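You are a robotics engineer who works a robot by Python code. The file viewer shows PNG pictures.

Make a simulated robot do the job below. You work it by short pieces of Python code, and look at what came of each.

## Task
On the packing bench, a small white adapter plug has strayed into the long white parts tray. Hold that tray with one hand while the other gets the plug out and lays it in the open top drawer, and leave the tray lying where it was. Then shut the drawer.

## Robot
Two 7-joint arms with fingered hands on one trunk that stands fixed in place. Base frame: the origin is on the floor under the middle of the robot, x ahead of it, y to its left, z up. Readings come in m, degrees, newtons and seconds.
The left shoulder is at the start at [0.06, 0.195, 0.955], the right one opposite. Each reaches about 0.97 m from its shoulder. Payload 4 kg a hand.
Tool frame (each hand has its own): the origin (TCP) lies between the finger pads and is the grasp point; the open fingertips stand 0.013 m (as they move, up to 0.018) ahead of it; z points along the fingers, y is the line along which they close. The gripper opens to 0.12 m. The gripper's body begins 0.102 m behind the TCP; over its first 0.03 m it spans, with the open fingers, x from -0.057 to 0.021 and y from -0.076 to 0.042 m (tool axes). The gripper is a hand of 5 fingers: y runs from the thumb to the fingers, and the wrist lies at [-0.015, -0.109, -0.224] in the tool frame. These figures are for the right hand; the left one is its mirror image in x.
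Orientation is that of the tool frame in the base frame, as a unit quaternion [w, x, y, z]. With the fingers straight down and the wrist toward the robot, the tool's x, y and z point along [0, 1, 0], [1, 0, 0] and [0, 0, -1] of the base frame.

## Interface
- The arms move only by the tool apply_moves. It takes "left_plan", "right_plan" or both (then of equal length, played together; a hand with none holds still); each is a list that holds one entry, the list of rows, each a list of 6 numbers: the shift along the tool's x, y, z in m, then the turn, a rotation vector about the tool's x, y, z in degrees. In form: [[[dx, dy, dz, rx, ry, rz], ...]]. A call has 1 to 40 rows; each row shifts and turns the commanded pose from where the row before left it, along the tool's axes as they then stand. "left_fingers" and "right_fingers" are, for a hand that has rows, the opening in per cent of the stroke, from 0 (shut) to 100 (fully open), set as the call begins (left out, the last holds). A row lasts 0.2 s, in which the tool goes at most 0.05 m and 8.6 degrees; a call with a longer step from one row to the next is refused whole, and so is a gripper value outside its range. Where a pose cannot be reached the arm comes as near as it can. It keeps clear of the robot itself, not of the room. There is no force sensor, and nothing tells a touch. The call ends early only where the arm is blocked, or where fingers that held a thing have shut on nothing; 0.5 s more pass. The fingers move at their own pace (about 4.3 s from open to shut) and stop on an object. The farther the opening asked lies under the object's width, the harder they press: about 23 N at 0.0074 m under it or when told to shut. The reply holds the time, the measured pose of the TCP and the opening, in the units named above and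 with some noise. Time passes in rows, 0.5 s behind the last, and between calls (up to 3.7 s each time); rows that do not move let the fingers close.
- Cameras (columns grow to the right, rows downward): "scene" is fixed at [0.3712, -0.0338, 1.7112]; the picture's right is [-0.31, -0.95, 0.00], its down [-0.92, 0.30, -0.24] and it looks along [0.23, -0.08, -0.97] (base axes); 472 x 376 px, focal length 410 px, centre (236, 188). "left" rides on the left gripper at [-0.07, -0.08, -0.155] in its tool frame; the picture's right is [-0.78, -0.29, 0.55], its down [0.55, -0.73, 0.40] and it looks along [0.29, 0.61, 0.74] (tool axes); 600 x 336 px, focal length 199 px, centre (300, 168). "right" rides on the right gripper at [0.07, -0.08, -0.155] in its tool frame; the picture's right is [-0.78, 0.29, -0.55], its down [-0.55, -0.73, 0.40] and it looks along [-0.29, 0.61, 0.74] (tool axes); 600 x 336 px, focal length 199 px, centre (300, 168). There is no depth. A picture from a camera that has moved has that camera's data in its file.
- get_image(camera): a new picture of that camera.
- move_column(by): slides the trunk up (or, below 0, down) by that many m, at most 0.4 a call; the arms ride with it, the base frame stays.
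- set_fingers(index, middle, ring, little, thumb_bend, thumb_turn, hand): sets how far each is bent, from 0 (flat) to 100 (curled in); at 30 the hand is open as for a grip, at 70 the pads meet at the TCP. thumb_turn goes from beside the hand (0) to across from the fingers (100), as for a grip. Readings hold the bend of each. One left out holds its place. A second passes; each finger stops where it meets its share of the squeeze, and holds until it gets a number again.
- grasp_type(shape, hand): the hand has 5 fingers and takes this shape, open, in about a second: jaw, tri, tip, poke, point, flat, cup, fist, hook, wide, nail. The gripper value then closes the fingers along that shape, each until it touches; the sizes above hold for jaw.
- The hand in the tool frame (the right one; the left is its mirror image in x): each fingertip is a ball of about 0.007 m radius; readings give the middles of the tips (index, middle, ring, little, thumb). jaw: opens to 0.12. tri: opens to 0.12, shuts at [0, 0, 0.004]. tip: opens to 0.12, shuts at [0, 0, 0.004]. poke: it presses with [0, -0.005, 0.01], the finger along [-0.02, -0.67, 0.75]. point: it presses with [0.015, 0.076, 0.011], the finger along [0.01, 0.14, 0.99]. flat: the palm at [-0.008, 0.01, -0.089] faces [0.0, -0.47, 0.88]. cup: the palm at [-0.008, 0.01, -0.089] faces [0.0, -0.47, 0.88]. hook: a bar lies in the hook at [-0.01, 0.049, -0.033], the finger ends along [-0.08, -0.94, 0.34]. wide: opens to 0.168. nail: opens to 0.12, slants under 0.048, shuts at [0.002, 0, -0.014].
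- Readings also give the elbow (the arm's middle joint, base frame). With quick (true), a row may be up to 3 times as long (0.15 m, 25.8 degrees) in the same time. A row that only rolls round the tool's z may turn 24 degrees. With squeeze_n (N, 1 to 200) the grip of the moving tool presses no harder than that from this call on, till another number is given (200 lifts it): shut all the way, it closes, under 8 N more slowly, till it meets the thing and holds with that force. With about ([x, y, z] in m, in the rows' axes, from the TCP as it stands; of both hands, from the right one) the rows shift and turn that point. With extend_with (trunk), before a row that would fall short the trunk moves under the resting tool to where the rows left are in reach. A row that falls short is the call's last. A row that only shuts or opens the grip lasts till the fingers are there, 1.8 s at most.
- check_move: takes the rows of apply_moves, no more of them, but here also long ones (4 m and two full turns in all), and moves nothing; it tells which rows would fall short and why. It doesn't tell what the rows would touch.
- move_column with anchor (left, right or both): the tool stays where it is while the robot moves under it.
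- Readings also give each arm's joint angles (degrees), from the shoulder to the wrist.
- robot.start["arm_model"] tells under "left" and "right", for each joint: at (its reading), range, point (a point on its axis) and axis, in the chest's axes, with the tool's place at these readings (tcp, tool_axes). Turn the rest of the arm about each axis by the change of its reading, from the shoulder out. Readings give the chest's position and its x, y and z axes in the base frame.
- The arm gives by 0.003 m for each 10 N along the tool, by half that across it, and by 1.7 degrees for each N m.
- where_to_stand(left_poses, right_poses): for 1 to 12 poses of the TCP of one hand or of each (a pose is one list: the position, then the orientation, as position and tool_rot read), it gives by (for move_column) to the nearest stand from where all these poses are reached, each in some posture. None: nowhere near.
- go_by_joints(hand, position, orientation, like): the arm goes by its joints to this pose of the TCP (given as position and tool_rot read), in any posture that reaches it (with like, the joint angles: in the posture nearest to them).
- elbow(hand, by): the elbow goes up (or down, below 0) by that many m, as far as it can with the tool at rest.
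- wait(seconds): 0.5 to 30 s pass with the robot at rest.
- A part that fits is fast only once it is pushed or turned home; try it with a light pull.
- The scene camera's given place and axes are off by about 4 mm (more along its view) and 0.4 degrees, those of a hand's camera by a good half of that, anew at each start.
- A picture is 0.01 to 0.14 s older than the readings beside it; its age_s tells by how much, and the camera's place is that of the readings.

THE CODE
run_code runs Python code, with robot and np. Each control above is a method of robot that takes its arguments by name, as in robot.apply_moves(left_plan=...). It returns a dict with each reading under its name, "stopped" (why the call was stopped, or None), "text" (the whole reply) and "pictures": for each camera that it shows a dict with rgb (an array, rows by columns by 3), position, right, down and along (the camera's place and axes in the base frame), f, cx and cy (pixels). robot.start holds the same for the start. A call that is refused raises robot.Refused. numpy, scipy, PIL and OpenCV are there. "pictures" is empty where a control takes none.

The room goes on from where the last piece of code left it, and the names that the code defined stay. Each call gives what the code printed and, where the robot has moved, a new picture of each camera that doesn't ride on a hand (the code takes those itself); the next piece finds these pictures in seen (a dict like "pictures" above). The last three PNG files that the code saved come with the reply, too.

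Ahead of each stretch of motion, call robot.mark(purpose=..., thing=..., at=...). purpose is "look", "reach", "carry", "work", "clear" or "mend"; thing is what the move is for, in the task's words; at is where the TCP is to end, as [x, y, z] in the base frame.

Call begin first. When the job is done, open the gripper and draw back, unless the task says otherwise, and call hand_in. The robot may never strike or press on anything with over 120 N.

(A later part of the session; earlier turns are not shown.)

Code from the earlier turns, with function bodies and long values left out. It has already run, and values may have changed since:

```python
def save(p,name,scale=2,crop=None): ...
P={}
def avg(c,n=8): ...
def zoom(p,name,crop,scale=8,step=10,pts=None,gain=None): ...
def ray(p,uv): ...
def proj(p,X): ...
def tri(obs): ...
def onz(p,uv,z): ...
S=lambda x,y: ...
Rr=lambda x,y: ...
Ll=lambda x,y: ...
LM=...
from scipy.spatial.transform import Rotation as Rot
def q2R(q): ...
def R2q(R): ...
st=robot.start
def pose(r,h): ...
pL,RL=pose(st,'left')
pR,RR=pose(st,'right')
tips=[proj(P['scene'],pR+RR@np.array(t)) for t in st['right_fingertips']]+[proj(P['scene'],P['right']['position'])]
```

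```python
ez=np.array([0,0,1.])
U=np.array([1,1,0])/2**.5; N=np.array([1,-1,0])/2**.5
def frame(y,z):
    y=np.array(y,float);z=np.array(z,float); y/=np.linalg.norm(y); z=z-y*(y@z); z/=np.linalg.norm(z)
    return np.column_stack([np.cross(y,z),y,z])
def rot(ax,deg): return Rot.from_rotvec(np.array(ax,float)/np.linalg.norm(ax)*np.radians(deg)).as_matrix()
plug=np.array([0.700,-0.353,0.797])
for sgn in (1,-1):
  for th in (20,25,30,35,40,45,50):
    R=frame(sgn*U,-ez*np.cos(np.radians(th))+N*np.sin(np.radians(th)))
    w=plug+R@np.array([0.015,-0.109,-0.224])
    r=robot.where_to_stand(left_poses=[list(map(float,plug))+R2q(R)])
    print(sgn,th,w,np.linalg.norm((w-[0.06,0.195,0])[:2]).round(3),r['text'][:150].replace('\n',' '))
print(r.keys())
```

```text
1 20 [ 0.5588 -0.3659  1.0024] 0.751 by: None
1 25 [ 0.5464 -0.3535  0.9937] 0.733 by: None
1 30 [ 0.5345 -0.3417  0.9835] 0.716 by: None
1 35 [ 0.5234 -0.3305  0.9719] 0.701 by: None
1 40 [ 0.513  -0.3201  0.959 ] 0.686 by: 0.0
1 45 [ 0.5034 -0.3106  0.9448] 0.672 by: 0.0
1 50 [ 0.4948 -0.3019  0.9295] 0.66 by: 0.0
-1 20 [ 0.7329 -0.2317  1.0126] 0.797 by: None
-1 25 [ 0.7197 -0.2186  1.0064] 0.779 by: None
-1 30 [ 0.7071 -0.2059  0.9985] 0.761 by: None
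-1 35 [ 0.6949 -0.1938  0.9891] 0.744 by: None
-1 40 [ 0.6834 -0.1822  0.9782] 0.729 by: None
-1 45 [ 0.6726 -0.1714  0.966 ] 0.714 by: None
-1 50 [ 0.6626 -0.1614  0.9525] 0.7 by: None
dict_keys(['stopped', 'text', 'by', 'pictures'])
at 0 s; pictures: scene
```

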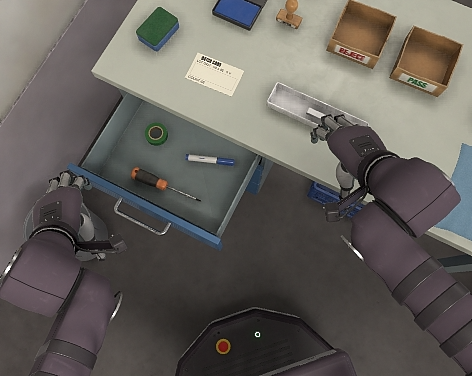

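```python
AM=robot.start['arm_model']
def fk(h,q,chest=np.array([0,0,0.955])):
    m=AM[h]; T=np.eye(4); pts=[]
    for i in range(7):
        p=np.array(m['point'][i]); pts.append((T@np.r_[p,1])[:3]+chest)
        Ri=rot(m['axis'][i],q[i]-m['at'][i]); Ti=np.eye(4);Ti[:3,:3]=Ri;Ti[:3,3]=p-Ri@p; T=T@Ti
    return (T@np.r_[m['tcp'],1])[:3]+chest, T[:3,:3]@np.array(m['tool_axes']).T, np.array(pts)
for q4 in (2,5,10,15,20,25,30,35,40,50):
    q=list(AM['left']['at']); q[3]=q4; _,_,pts=fk('left',q); print(q4,np.linalg.norm(pts[5]-pts[1]))
def row(p0,R0,p1,R1):
    return [float(v) for v in np.r_[R0.T@(p1-p0),np.degrees(Rot.from_matrix(R0.T@R1).as_rotvec())]]
for sgn,th in [(1,25),(1,30),(1,33),(1,36),(-1,45),(-1,50)]:
    R=frame(sgn*U,-ez*np.cos(np.radians(th))+N*np.sin(np.radians(th)))
    pr=np.array([0.35,-0.6,1.05])
    r=robot.check_move(left_plan=[[[0]*6,row(pL,RL,plug+0.08*ez,R),row(plug+0.08*ez,R,plug,R)]],right_plan=[[row(pR,RR,pr,RR),[0]*6,[0]*6]])
    print(sgn,th,r['text'])
print(r.keys())
```

```text
2 0.7110358617855421
5 0.7137817467229164
10 0.7172739087892277
15 0.7194050885704117
20 0.7201711903014056
25 0.7195707417776064
30 0.7176048968656602
35 0.7142774335353848
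40 0.7095947474261672
50 0.6962023083038316
1 25 left hand would fall short: row 2, 3 (row 2: the arm is stretched; short by 0.025 m and 2.0 degrees; no clear posture reaches the last pose from here; it does with the tool turned by [-21.0, -21.0, 0.0] degrees about the base axes; with extend_with the robot looks for a place from which the rows are in reach)
left fingertips at the last pose, as now bent (base frame): [[0.752, -0.312, 0.798], [0.741, -0.301, 0.79], [0.729, -0.288, 0.788], [0.715, -0.272, 0.798], [0.652, -0.402, 0.798]]
right fingertips at the last pose, as now bent (base frame): [[0.416, -0.595, 1.046], [0.416, -0.612, 1.046], [0.417, -0.629, 1.051], [0.418, -0.644, 1.069], [0.282, -0.601, 1.049]]
1 30 every row is in reach
left fingertips at the last pose, as now bent (base frame): [[0.752, -0.312, 0.798], [0.741, -0.302, 0.79], [0.73, -0.289, 0.785], [0.715, -0.273, 0.794], [0.652, -0.402, 0.798]]
right fingertips at the last pose, as now bent (base frame): [[0.416, -0.595, 1.046], [0.416, -0.612, 1.046], [0.417, -0.629, 1.051], [0.418, -0.644, 1.069], [0.282, -0.601, 1.049]]
1 33 every row is in reach
left fingertips at the last pose, as now bent (base frame): [[0.752, -0.312, 0.799], [0.742, -0.302, 0.789], [0.73, -0.289, 0.784], [0.715, -0.273, 0.791], [0.652, -0.402, 0.798]]
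right fingertips at the last pose, as now bent (base frame): [[0.416, -0.595, 1.046], [0.416, -0.612, 1.046], [0.417, -0.629, 1.051], [0.418, -0.644, 1.069], [0.282, -0.601, 1.049]]
1 36 every row is in reach
left fingertips at the last pose, as now bent (base frame): [[0.752, -0.312, 0.799], [0.742, -0.303, 0.789], [0.731, -0.29, 0.783], [0.716, -0.273, 0.789], [0.652, -0.402, 0.798]]
right fingertips at the last pose, as now bent (base frame): [[0.416, -0.595, 1.046], [0.416, -0.612, 1.046], [0.417, -0.629, 1.051], [0.418, -0.644, 1.069], [0.282, -0.601, 1.049]]
-1 45 every row is in reach
left fingertips at the last pose, as now bent (base frame): [[0.651, -0.401, 0.792], [0.66, -0.409, 0.804], [0.665, -0.416, 0.819], [0.663, -0.415, 0.843], [0.747, -0.308, 0.798]]
right fingertips at the last pose, as now bent (base frame): [[0.416, -0.595, 1.046], [0.416, -0.612, 1.046], [0.417, -0.629, 1.051], [0.418, -0.644, 1.069], [0.282, -0.601, 1.049]]
-1 50 every row is in reach
left fingertips at the last pose, as now bent (base frame): [[0.652, -0.401, 0.792], [0.659, -0.409, 0.805], [0.664, -0.415, 0.821], [0.66, -0.413, 0.844], [0.747, -0.308, 0.798]]
right fingertips at the last pose, as now bent (base frame): [[0.416, -0.595, 1.046], [0.416, -0.612, 1.046], [0.417, -0.629, 1.051], [0.418, -0.644, 1.069], [0.282, -0.601, 1.049]]
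dict_keys(['stopped', 'text', 'every row is in reach', 'left fingertips at the last pose, as now bent (base frame)', 'right fingertips at the last pose, as now bent (base frame)', 'pictures'])
at 0 s; pictures: scene
```

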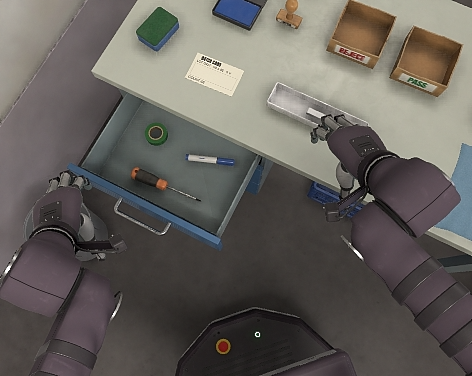

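```python
robot.mark(purpose="reach",thing="small white adapter plug",at=[0.70,-0.35,0.80])
r=robot.grasp_type(shape='tip',hand='left'); print(r['text']); last=r
P['left']=avg('left'); P['scene']=avg('scene')
pL,RL=pose(r,'left')
tips=[proj(P['left'],pL+RL@np.array(t)) for t in r['left_fingertips']]
zoom(P['left'],'a.png',(190,100,370,320),6,10,pts=tips)
tips=[proj(P['scene'],pL+RL@np.array(t)) for t in r['left_fingertips']]
zoom(P['scene'],'b.png',(0,160,150,320),8,10,pts=tips)
```

```text
time: 0.9
left_position: [0.5723, 0.1741, 0.9698]
left_tool_rot: [-0.001, 0.707, 0.707, 0.0]
left_gripper_width: 0.12
left_shape: tip
left_bend: [30.0, 92.0, 92.0, 93.0, 30.0, 97.0]
left_fingertips: [[-0.0005, 0.0674, 0.0044], [0.008, -0.0076, -0.0529], [0.0238, -0.0112, -0.0596], [0.038, -0.0118, -0.0676], [-0.0003, -0.0674, 0.0011]]
left_joint angles: [-11.1, 4.8, 7.1, 119.3, -52.9, 34.9, 50.4]
left_elbow: [0.1244, 0.3, 1.286]
right_position: [0.5185, -0.2636, 0.9969]
right_tool_rot: [-0.001, 0.707, 0.707, 0.0]
right_gripper_width: 0.1197
right_shape: jaw
right_bend: [30.0, 30.0, 30.0, 30.0, 30.0, 97.0]
right_fingertips: [[0.0061, 0.0668, 0.0053], [-0.0107, 0.0669, 0.0053], [-0.0282, 0.0681, 0.0003], [-0.0428, 0.0687, -0.0179], [-0.0002, -0.0668, 0.0023]]
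right_joint angles: [3.5, -7.5, 12.7, 121.7, -36.4, 35.4, 27.3]
right_elbow: [0.0511, -0.306, 1.29]
trunk travel left (down, up): [-0.377, 0.213]
chest position: [0.0009, -0.0002, 0.9553]
chest axes: [[1.0, 0.0, -0.0012], [0.0, 1.0, 0.0002], [0.0012, -0.0002, 1.0]]
at 1 s; pictures: scene, a.png, b.png
```

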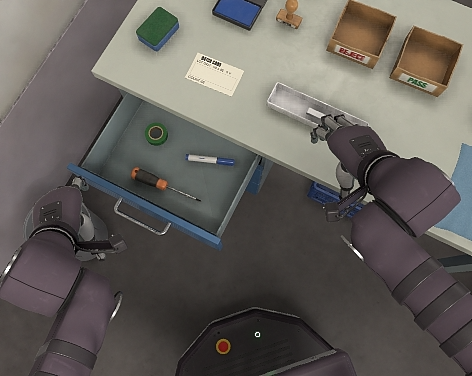

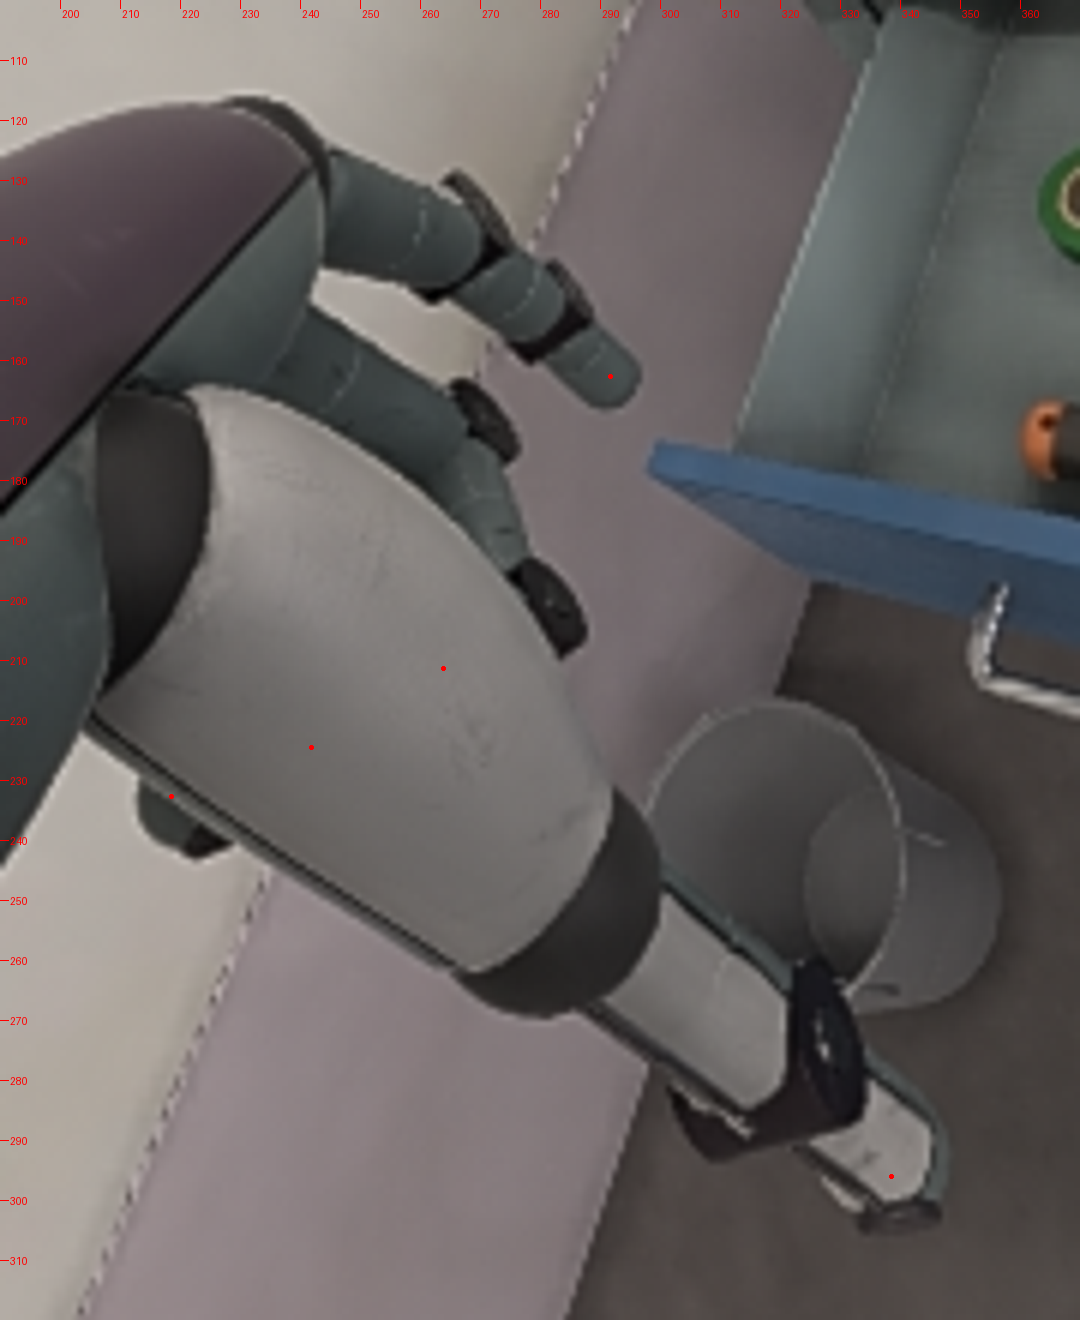

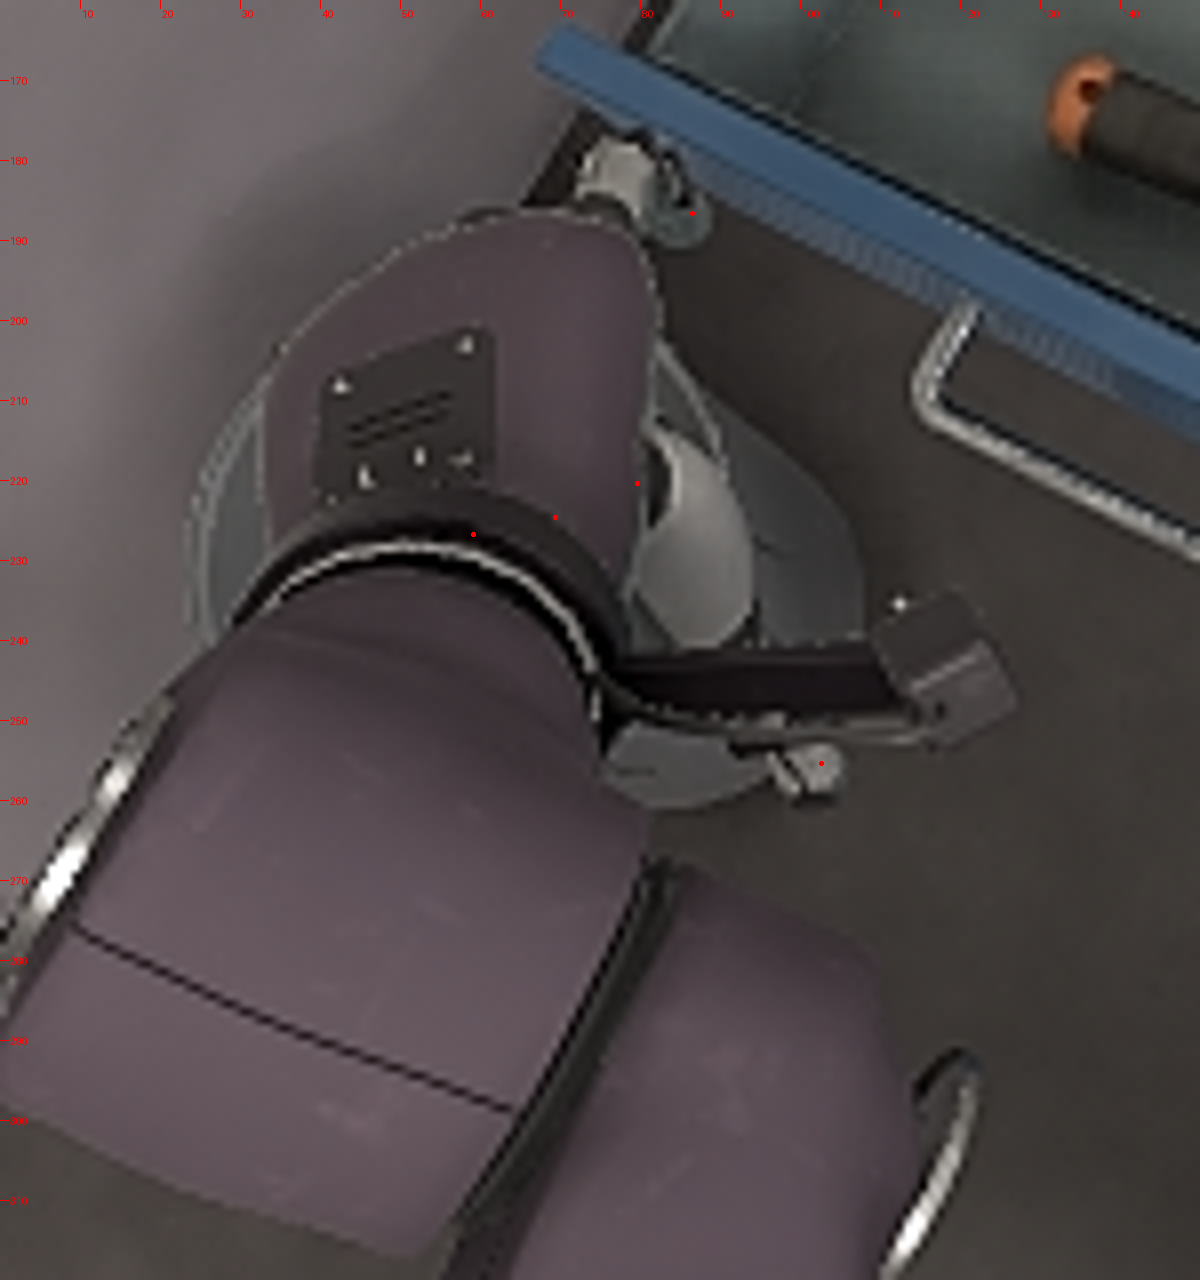

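```python
def ontoolx(p,uv,pp,RR_,x):
    o,d=ray(p,uv); o=RR_.T@(o-pp); d=RR_.T@d; t=(x-o[0])/d[0]; return o+d*t,t
Z=lambda x,y:(190+x/6,100+y/6)
for nm,uv,xs in [('idx PIP',Z(468,245),(-0.008,-0.006,-0.004)),('idx DIP',Z(552,315),(-0.004,-0.002)),('idx MCP',Z(300,200),(-0.016,-0.013,-0.01)),
   ('mid PIP',Z(465,440),(0.008,0.011)),('mid DIP',Z(530,615),(0.008,0.010)),
   ('th IP',Z(780,1065),(-0.001,0,0.002)),('th MP',Z(575,910),(-0.001,0,0.002)),('th tip',Z(893,1170),(0,))]:
    print(nm,[ontoolx(P['left'],uv,pL,RL,x) for x in xs])
```

```text
idx PIP [(array([-0.008 ,  0.0597, -0.047 ]), np.float64(0.18701173059009962)), (array([-0.006 ,  0.0642, -0.0435]), np.float64(0.19304636240889547)), (array([-0.004 ,  0.0687, -0.04  ]), np.float64(0.19908099422769135))]
idx DIP [(array([-0.004 ,  0.0663, -0.0186]), np.float64(0.21057714380784937)), (array([-0.002 ,  0.0707, -0.0144]), np.float64(0.21696025203605432))]
idx MCP [(array([-0.016 ,  0.0251, -0.0925]), np.float64(0.1333599602550579)), (array([-0.013 ,  0.0309, -0.089 ]), np.float64(0.14077166067411775)), (array([-0.01  ,  0.0367, -0.0855]), np.float64(0.14818336109317762))]
mid PIP [(array([ 0.008 ,  0.0368, -0.0365]), np.float64(0.18377261248808566)), (array([ 0.011 ,  0.0413, -0.0319]), np.float64(0.19084264806637583))]
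mid DIP [(array([ 0.008 ,  0.0069, -0.0314]), np.float64(0.17022848399098808)), (array([ 0.01  ,  0.0091, -0.0282]), np.float64(0.17459446439818907))]
th IP [(array([-0.001 , -0.055 , -0.0191]), np.float64(0.15511933640574552)), (array([ 0.    , -0.0547, -0.0171]), np.float64(0.15736811085343247)), (array([ 0.002 , -0.054 , -0.0131]), np.float64(0.16186565974880637))]
th MP [(array([-0.001 , -0.0402, -0.0518]), np.float64(0.13080508637648805)), (array([ 0.    , -0.0397, -0.0503]), np.float64(0.1327013756637341)), (array([ 0.002 , -0.0386, -0.0472]), np.float64(0.13649395423822622))]
th tip [(array([ 0.    , -0.0667,  0.003 ]), np.float64(0.17405886028239878))]
at 1 s; pictures: none, as the robot has not moved
```

```python
from scipy.spatial.transform import Slerp, RotationSpline
from scipy.interpolate import CubicSpline, PchipInterpolator
def B(u,n,z): return u*U+n*N+z*ez
def toB(X): return np.array([X@U,X@N,X[2]])
def path(wps,n,ease=True):
    ps=np.array([w[0] for w in wps]); Rs=Rot.from_matrix([w[1] for w in wps])
    d=np.linalg.norm(np.diff(ps,axis=0),axis=1)/0.05
    a=np.degrees((Rs[:-1].inv()*Rs[1:]).magnitude())/8.6
    t=np.r_[0,np.cumsum(np.maximum(np.maximum(d,a),1e-4))]; t/=t[-1]
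    s=np.linspace(0,1,n+1)
    if ease: s=0.35*s+0.65*(3*s**2-2*s**3)
    s=np.clip(s,0,1)
    pp=PchipInterpolator(t,np.array([toB(p) for p in ps]))(s); pp=np.array([B(*p) for p in pp])
    return pp,Slerp(t,Rs)(s).as_matrix()
def rows(wps,n,ease=True,quiet=False):
    pp,RR_=path(wps,n,ease)
    rs=[row(pp[i],RR_[i],pp[i+1],RR_[i+1]) for i in range(n)]
    a=np.array(rs)
    if not quiet: print('max step',np.linalg.norm(a[:,:3],axis=1).max().round(4),np.linalg.norm(a[:,3:],axis=1).max().round(2))
    return rs
pL,RL=pose(last,'left'); pR,RR=pose(last,'right')
def RLg(th): return frame(U,-ez*np.cos(np.radians(th))+N*np.sin(np.radians(th)))
def RRg(pitch,lean=0):
    z=-ez*np.cos(np.radians(pitch))+U*np.sin(np.radians(pitch)); y=U*np.cos(np.radians(pitch))+ez*np.sin(np.radians(pitch))
    return frame(y,z)@rot([0,1,0],lean)
endR=np.array([0.6203,-0.4311,0.805])
for pitch in (0,5,10,15):
  for th in (33,36):
    g=np.array([0.699,-0.353,0.794])-0.010*RLg(th)[:,2]
    pre=g+B(0.03,-0.06,0.08)
    lr=rows([(pL,RL),(pre,RLg(th))],18,quiet=True)+rows([(pre,RLg(th)),(g+0.03*ez,RLg(th)),(g,RLg(th))],8,quiet=True)
    rr=rows([(pR,RR),(endR+0.055*ez,RRg(pitch)),(endR,RRg(pitch))],18,quiet=True)+[[0]*6]*8
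    print(pitch,th,robot.check_move(left_plan=[lr],right_plan=[rr])['text'].split('\n')[0])
```

```text
0 33 every row is in reach
0 36 every row is in reach
5 33 every row is in reach
5 36 every row is in reach
10 33 every row is in reach
10 36 every row is in reach
15 33 every row is in reach
15 36 every row is in reach
at 1 s; pictures: scene
```

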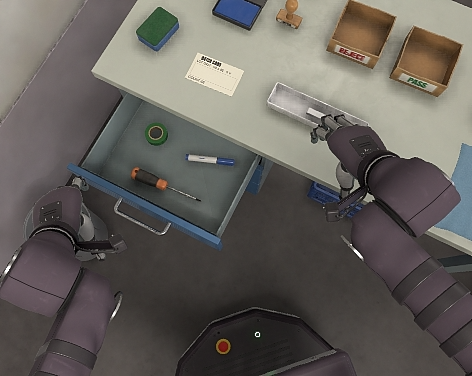

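```python
for pitch in (5,10):
  for du in (0.01,0.02,0.03,0.04,0.06):
    th=35
    g=np.array([0.699,-0.353,0.794])-0.010*RLg(th)[:,2]-du*U
    pre=g+B(0.03+du,-0.06,0.08)
    lr=rows([(pL,RL),(pre,RLg(th))],18,quiet=True)+rows([(pre,RLg(th)),(g+0.03*ez,RLg(th)),(g,RLg(th))],8,quiet=True)
    rr=rows([(pR,RR),(endR+0.055*ez,RRg(pitch)),(endR,RRg(pitch))],18,quiet=True)+[[0]*6]*8
    print(pitch,du,robot.check_move(left_plan=[lr],right_plan=[rr])['text'].split('\n')[0])
```

```text
5 0.01 every row is in reach
5 0.02 every row is in reach
5 0.03 every row is in reach
5 0.04 every row is in reach
5 0.06 every row is in reach
10 0.01 every row is in reach
10 0.02 every row is in reach
10 0.03 every row is in reach
10 0.04 every row is in reach
10 0.06 every row is in reach
at 1 s; pictures: scene
```

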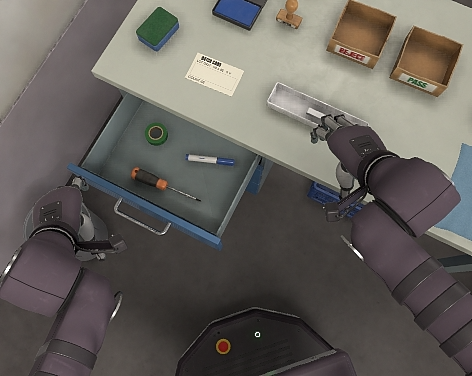

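```python
robot.mark(purpose="reach",thing="long white parts tray",at=[float(v) for v in endR])
last=robot.grasp_type(shape='tri',hand='right')
pL,RL=pose(last,'left'); pR,RR=pose(last,'right')
th=35
g=np.array([0.699,-0.353,0.794])-0.010*RLg(th)[:,2]
pre=g+B(0.03,-0.055,0.07)
lr=rows([(pL,RL),(pre+B(0.12,-0.08,0.05),Slerp([0,1],Rot.from_matrix([RL,RLg(th)]))(0.7).as_matrix()),(pre,RLg(th))],16)
rr=rows([(pR,RR),(endR+B(-0.003,-0.04,0.10),Slerp([0,1],Rot.from_matrix([RR,RRg(8)]))(0.8).as_matrix()),(endR+0.045*ez,RRg(8))],16)
print(robot.check_move(left_plan=[lr],right_plan=[rr])['text'].split('\n')[0])
last=robot.apply_moves(left_plan=[lr],right_plan=[rr],left_fingers=66,right_fingers=25)
print(last['text'])
P1={c:avg(c) for c in P}; r1=last
save(P1['left'],'a.png',2.5); save(P1['right'],'b.png',2.5); save(P1['scene'],'c.png',2.5)
```

```text
max step 0.0407 4.68
max step 0.0202 3.98
every row is in reach
time: 6.4
left_position: [0.6771, -0.2896, 0.874]
left_tool_rot: [0.279, 0.364, 0.881, -0.116]
left_gripper_width: 0.0795
left_shape: tip
left_bend: [44.0, 93.0, 95.0, 96.0, 43.0, 100.0]
left_fingertips: [[-0.0004, 0.0457, 0.0046], [0.008, -0.0072, -0.0557], [0.024, -0.0099, -0.0658], [0.0366, -0.0116, -0.0733], [0.0002, -0.0475, 0.004]]
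left_joint angles: [-47.7, 62.1, 0.5, 76.6, -77.1, 52.6, 153.0]
left_elbow: [0.2817, 0.0135, 1.1623]
right_position: [0.6195, -0.4339, 0.8504]
right_tool_rot: [0.027, 0.382, 0.921, 0.065]
right_gripper_width: 0.0297
right_shape: tri
right_bend: [60.0, 60.0, 95.0, 96.0, 60.0, 100.0]
right_fingertips: [[0.0092, 0.0209, 0.0046], [-0.0098, 0.0218, 0.0037], [-0.024, -0.0096, -0.066], [-0.0368, -0.011, -0.0729], [-0.0001, -0.0226, 0.0043]]
right_joint angles: [25.6, 28.7, -0.1, 74.2, 29.9, 57.8, -88.2]
right_elbow: [0.2427, -0.3757, 1.197]
left joints allow a turn about the tool's z of: [70.0, -40.0]
right joints allow a turn about the tool's z of: [70.0, -70.0]
trunk travel left (down, up): [-0.377, 0.213]
chest position: [0.0015, -0.0016, 0.9544]
chest axes: [[1.0, 0.0, -0.0021], [0.0, 1.0, 0.0019], [0.0021, -0.0019, 1.0]]
at 6 s; pictures: scene, a.png, b.png, c.png
```

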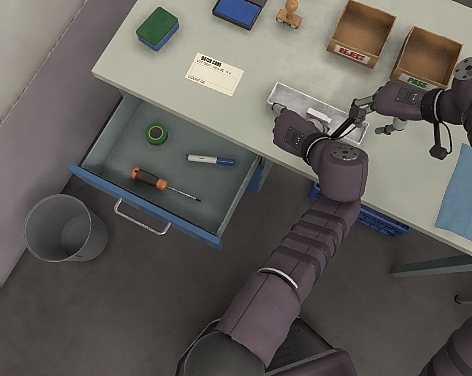

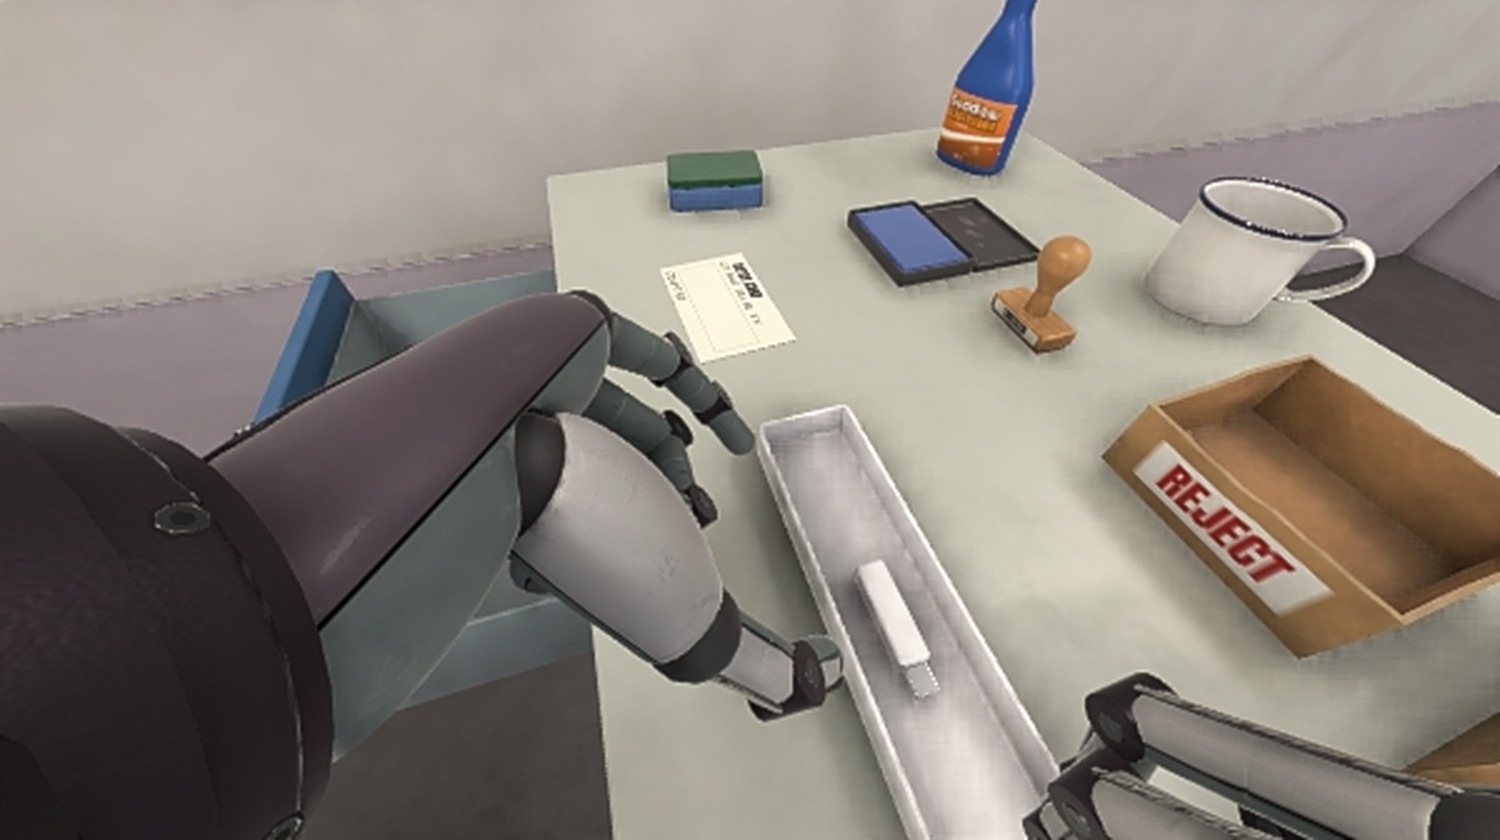

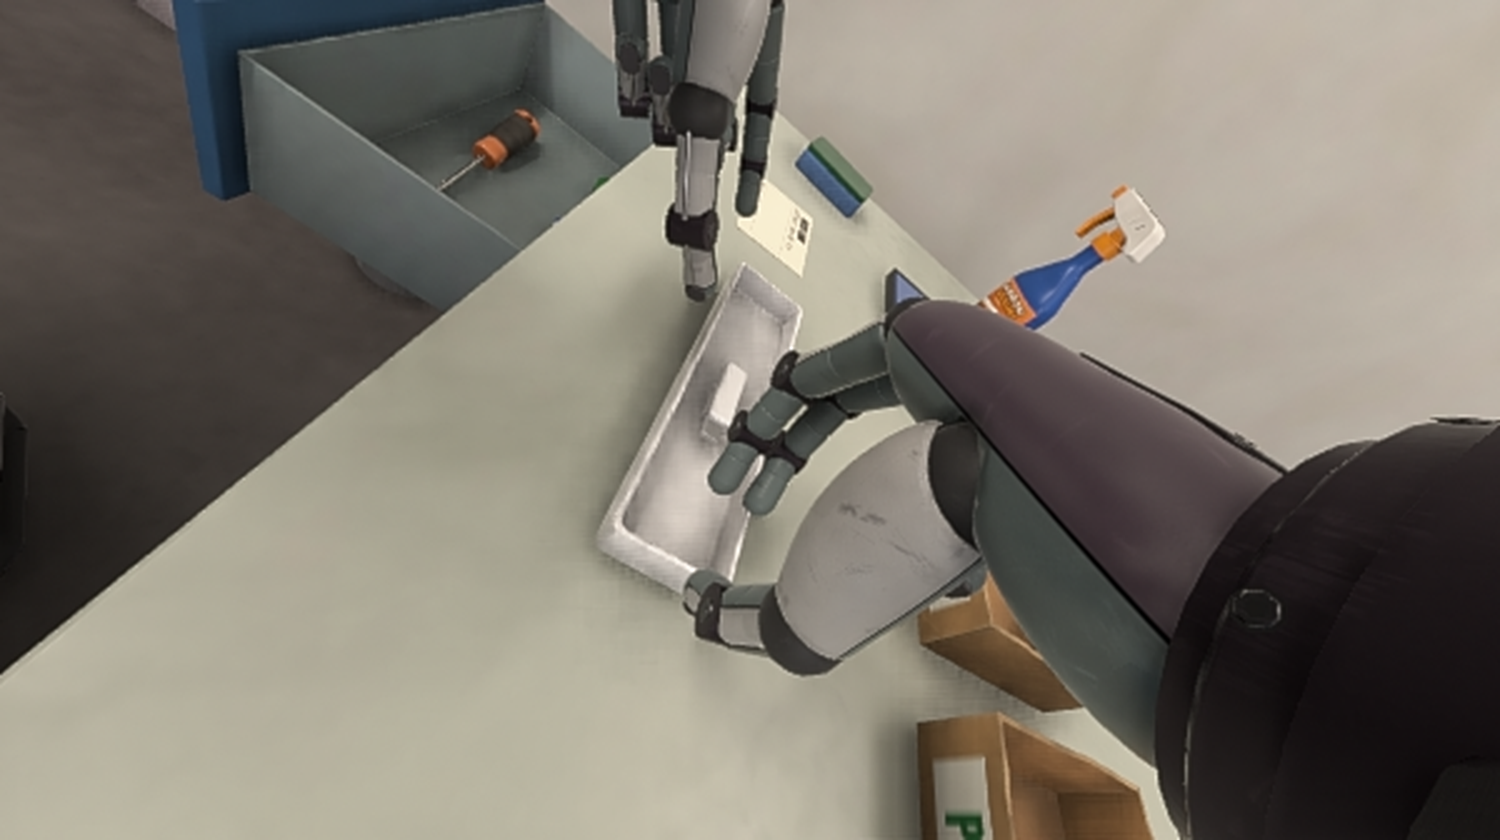

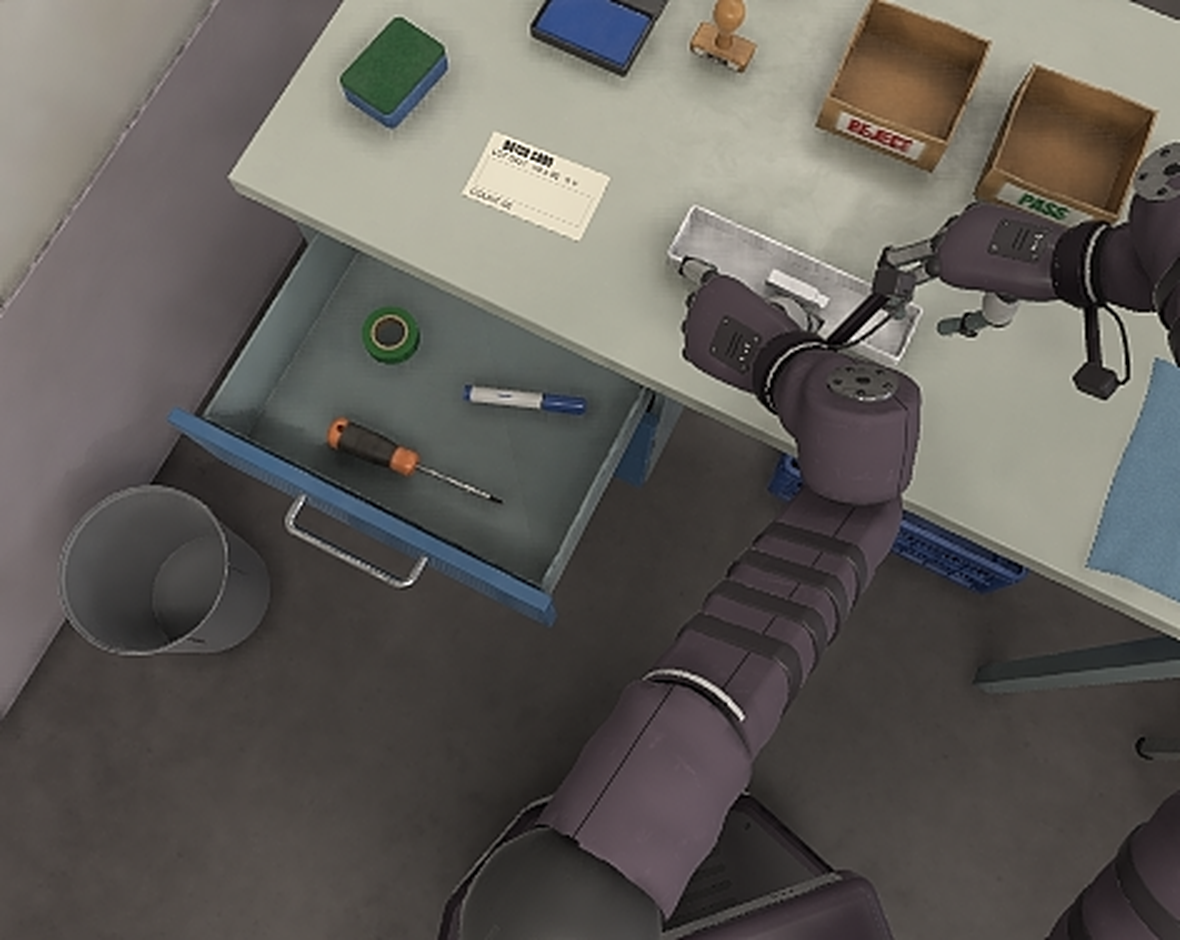

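```python
zoom(P1['left'],'a.png',(255,90,405,290),7,10)
zoom(P1['right'],'b.png',(225,60,345,260),7,10)
zoom(P1['scene'],'c.png',(255,70,405,160),9,10)
```

```text
at 6 s; pictures: a.png, b.png, c.png
```

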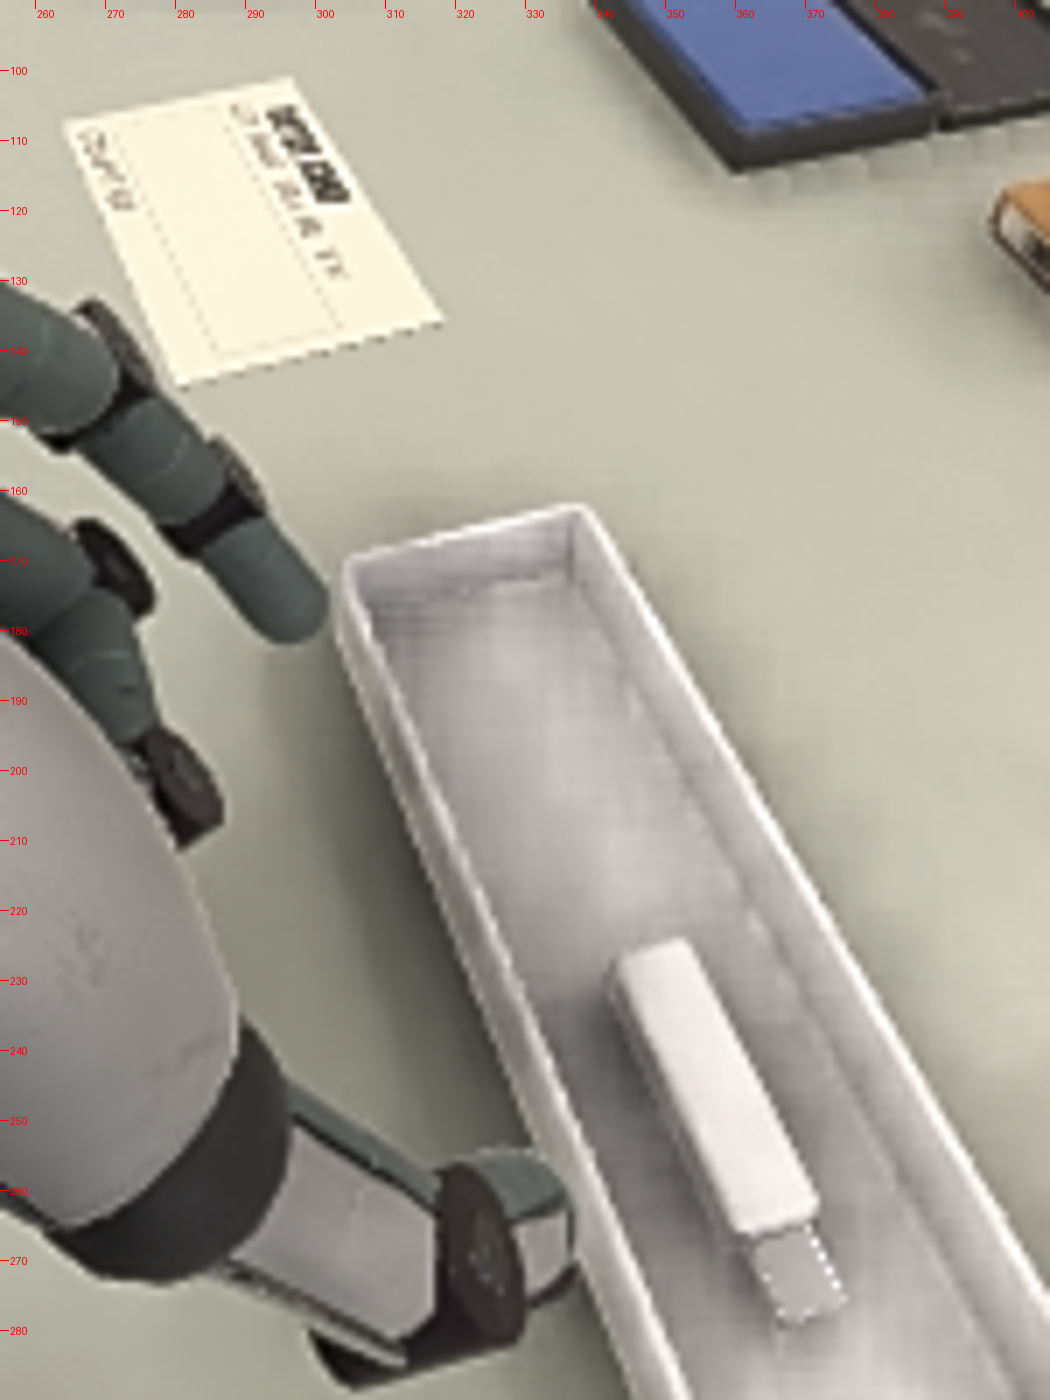

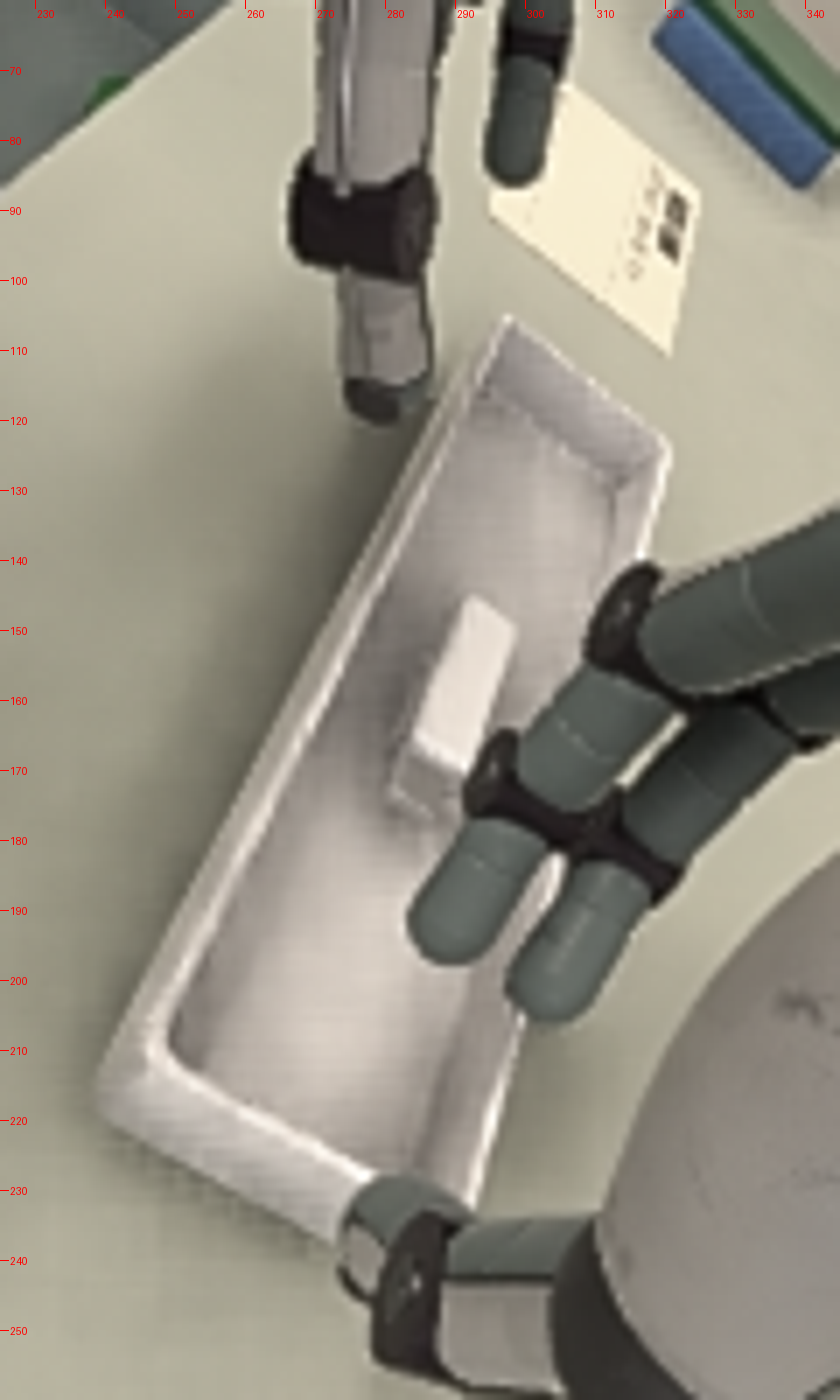

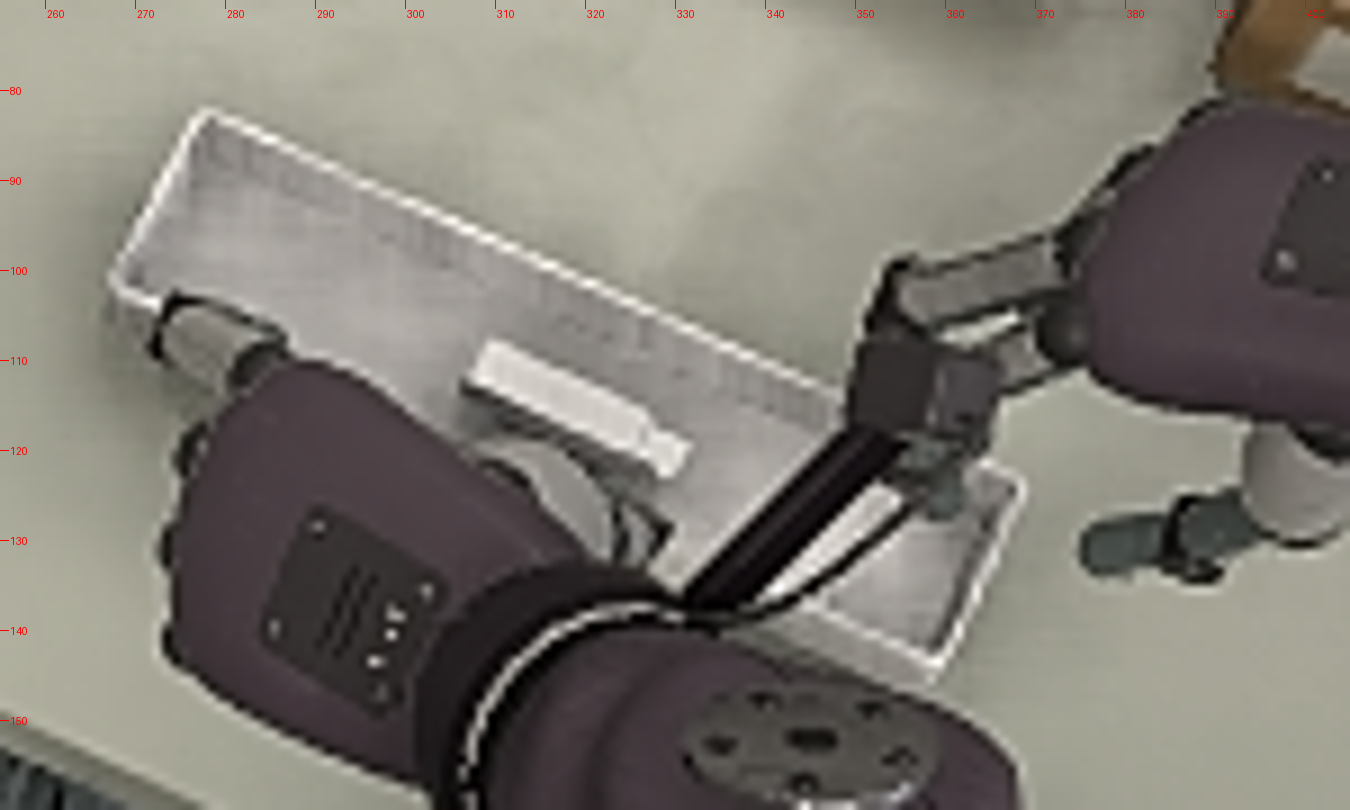

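```python
zoom(P1['left'],'a.png',(325,215,395,290),16,5,gain=(90,250))
zoom(P1['right'],'b.png',(265,135,315,190),20,5,gain=(60,230))
zoom(P1['left'],'c.png',(285,150,365,210),16,5,gain=(90,250))
```

```text
at 6 s; pictures: a.png, b.png, c.png
```

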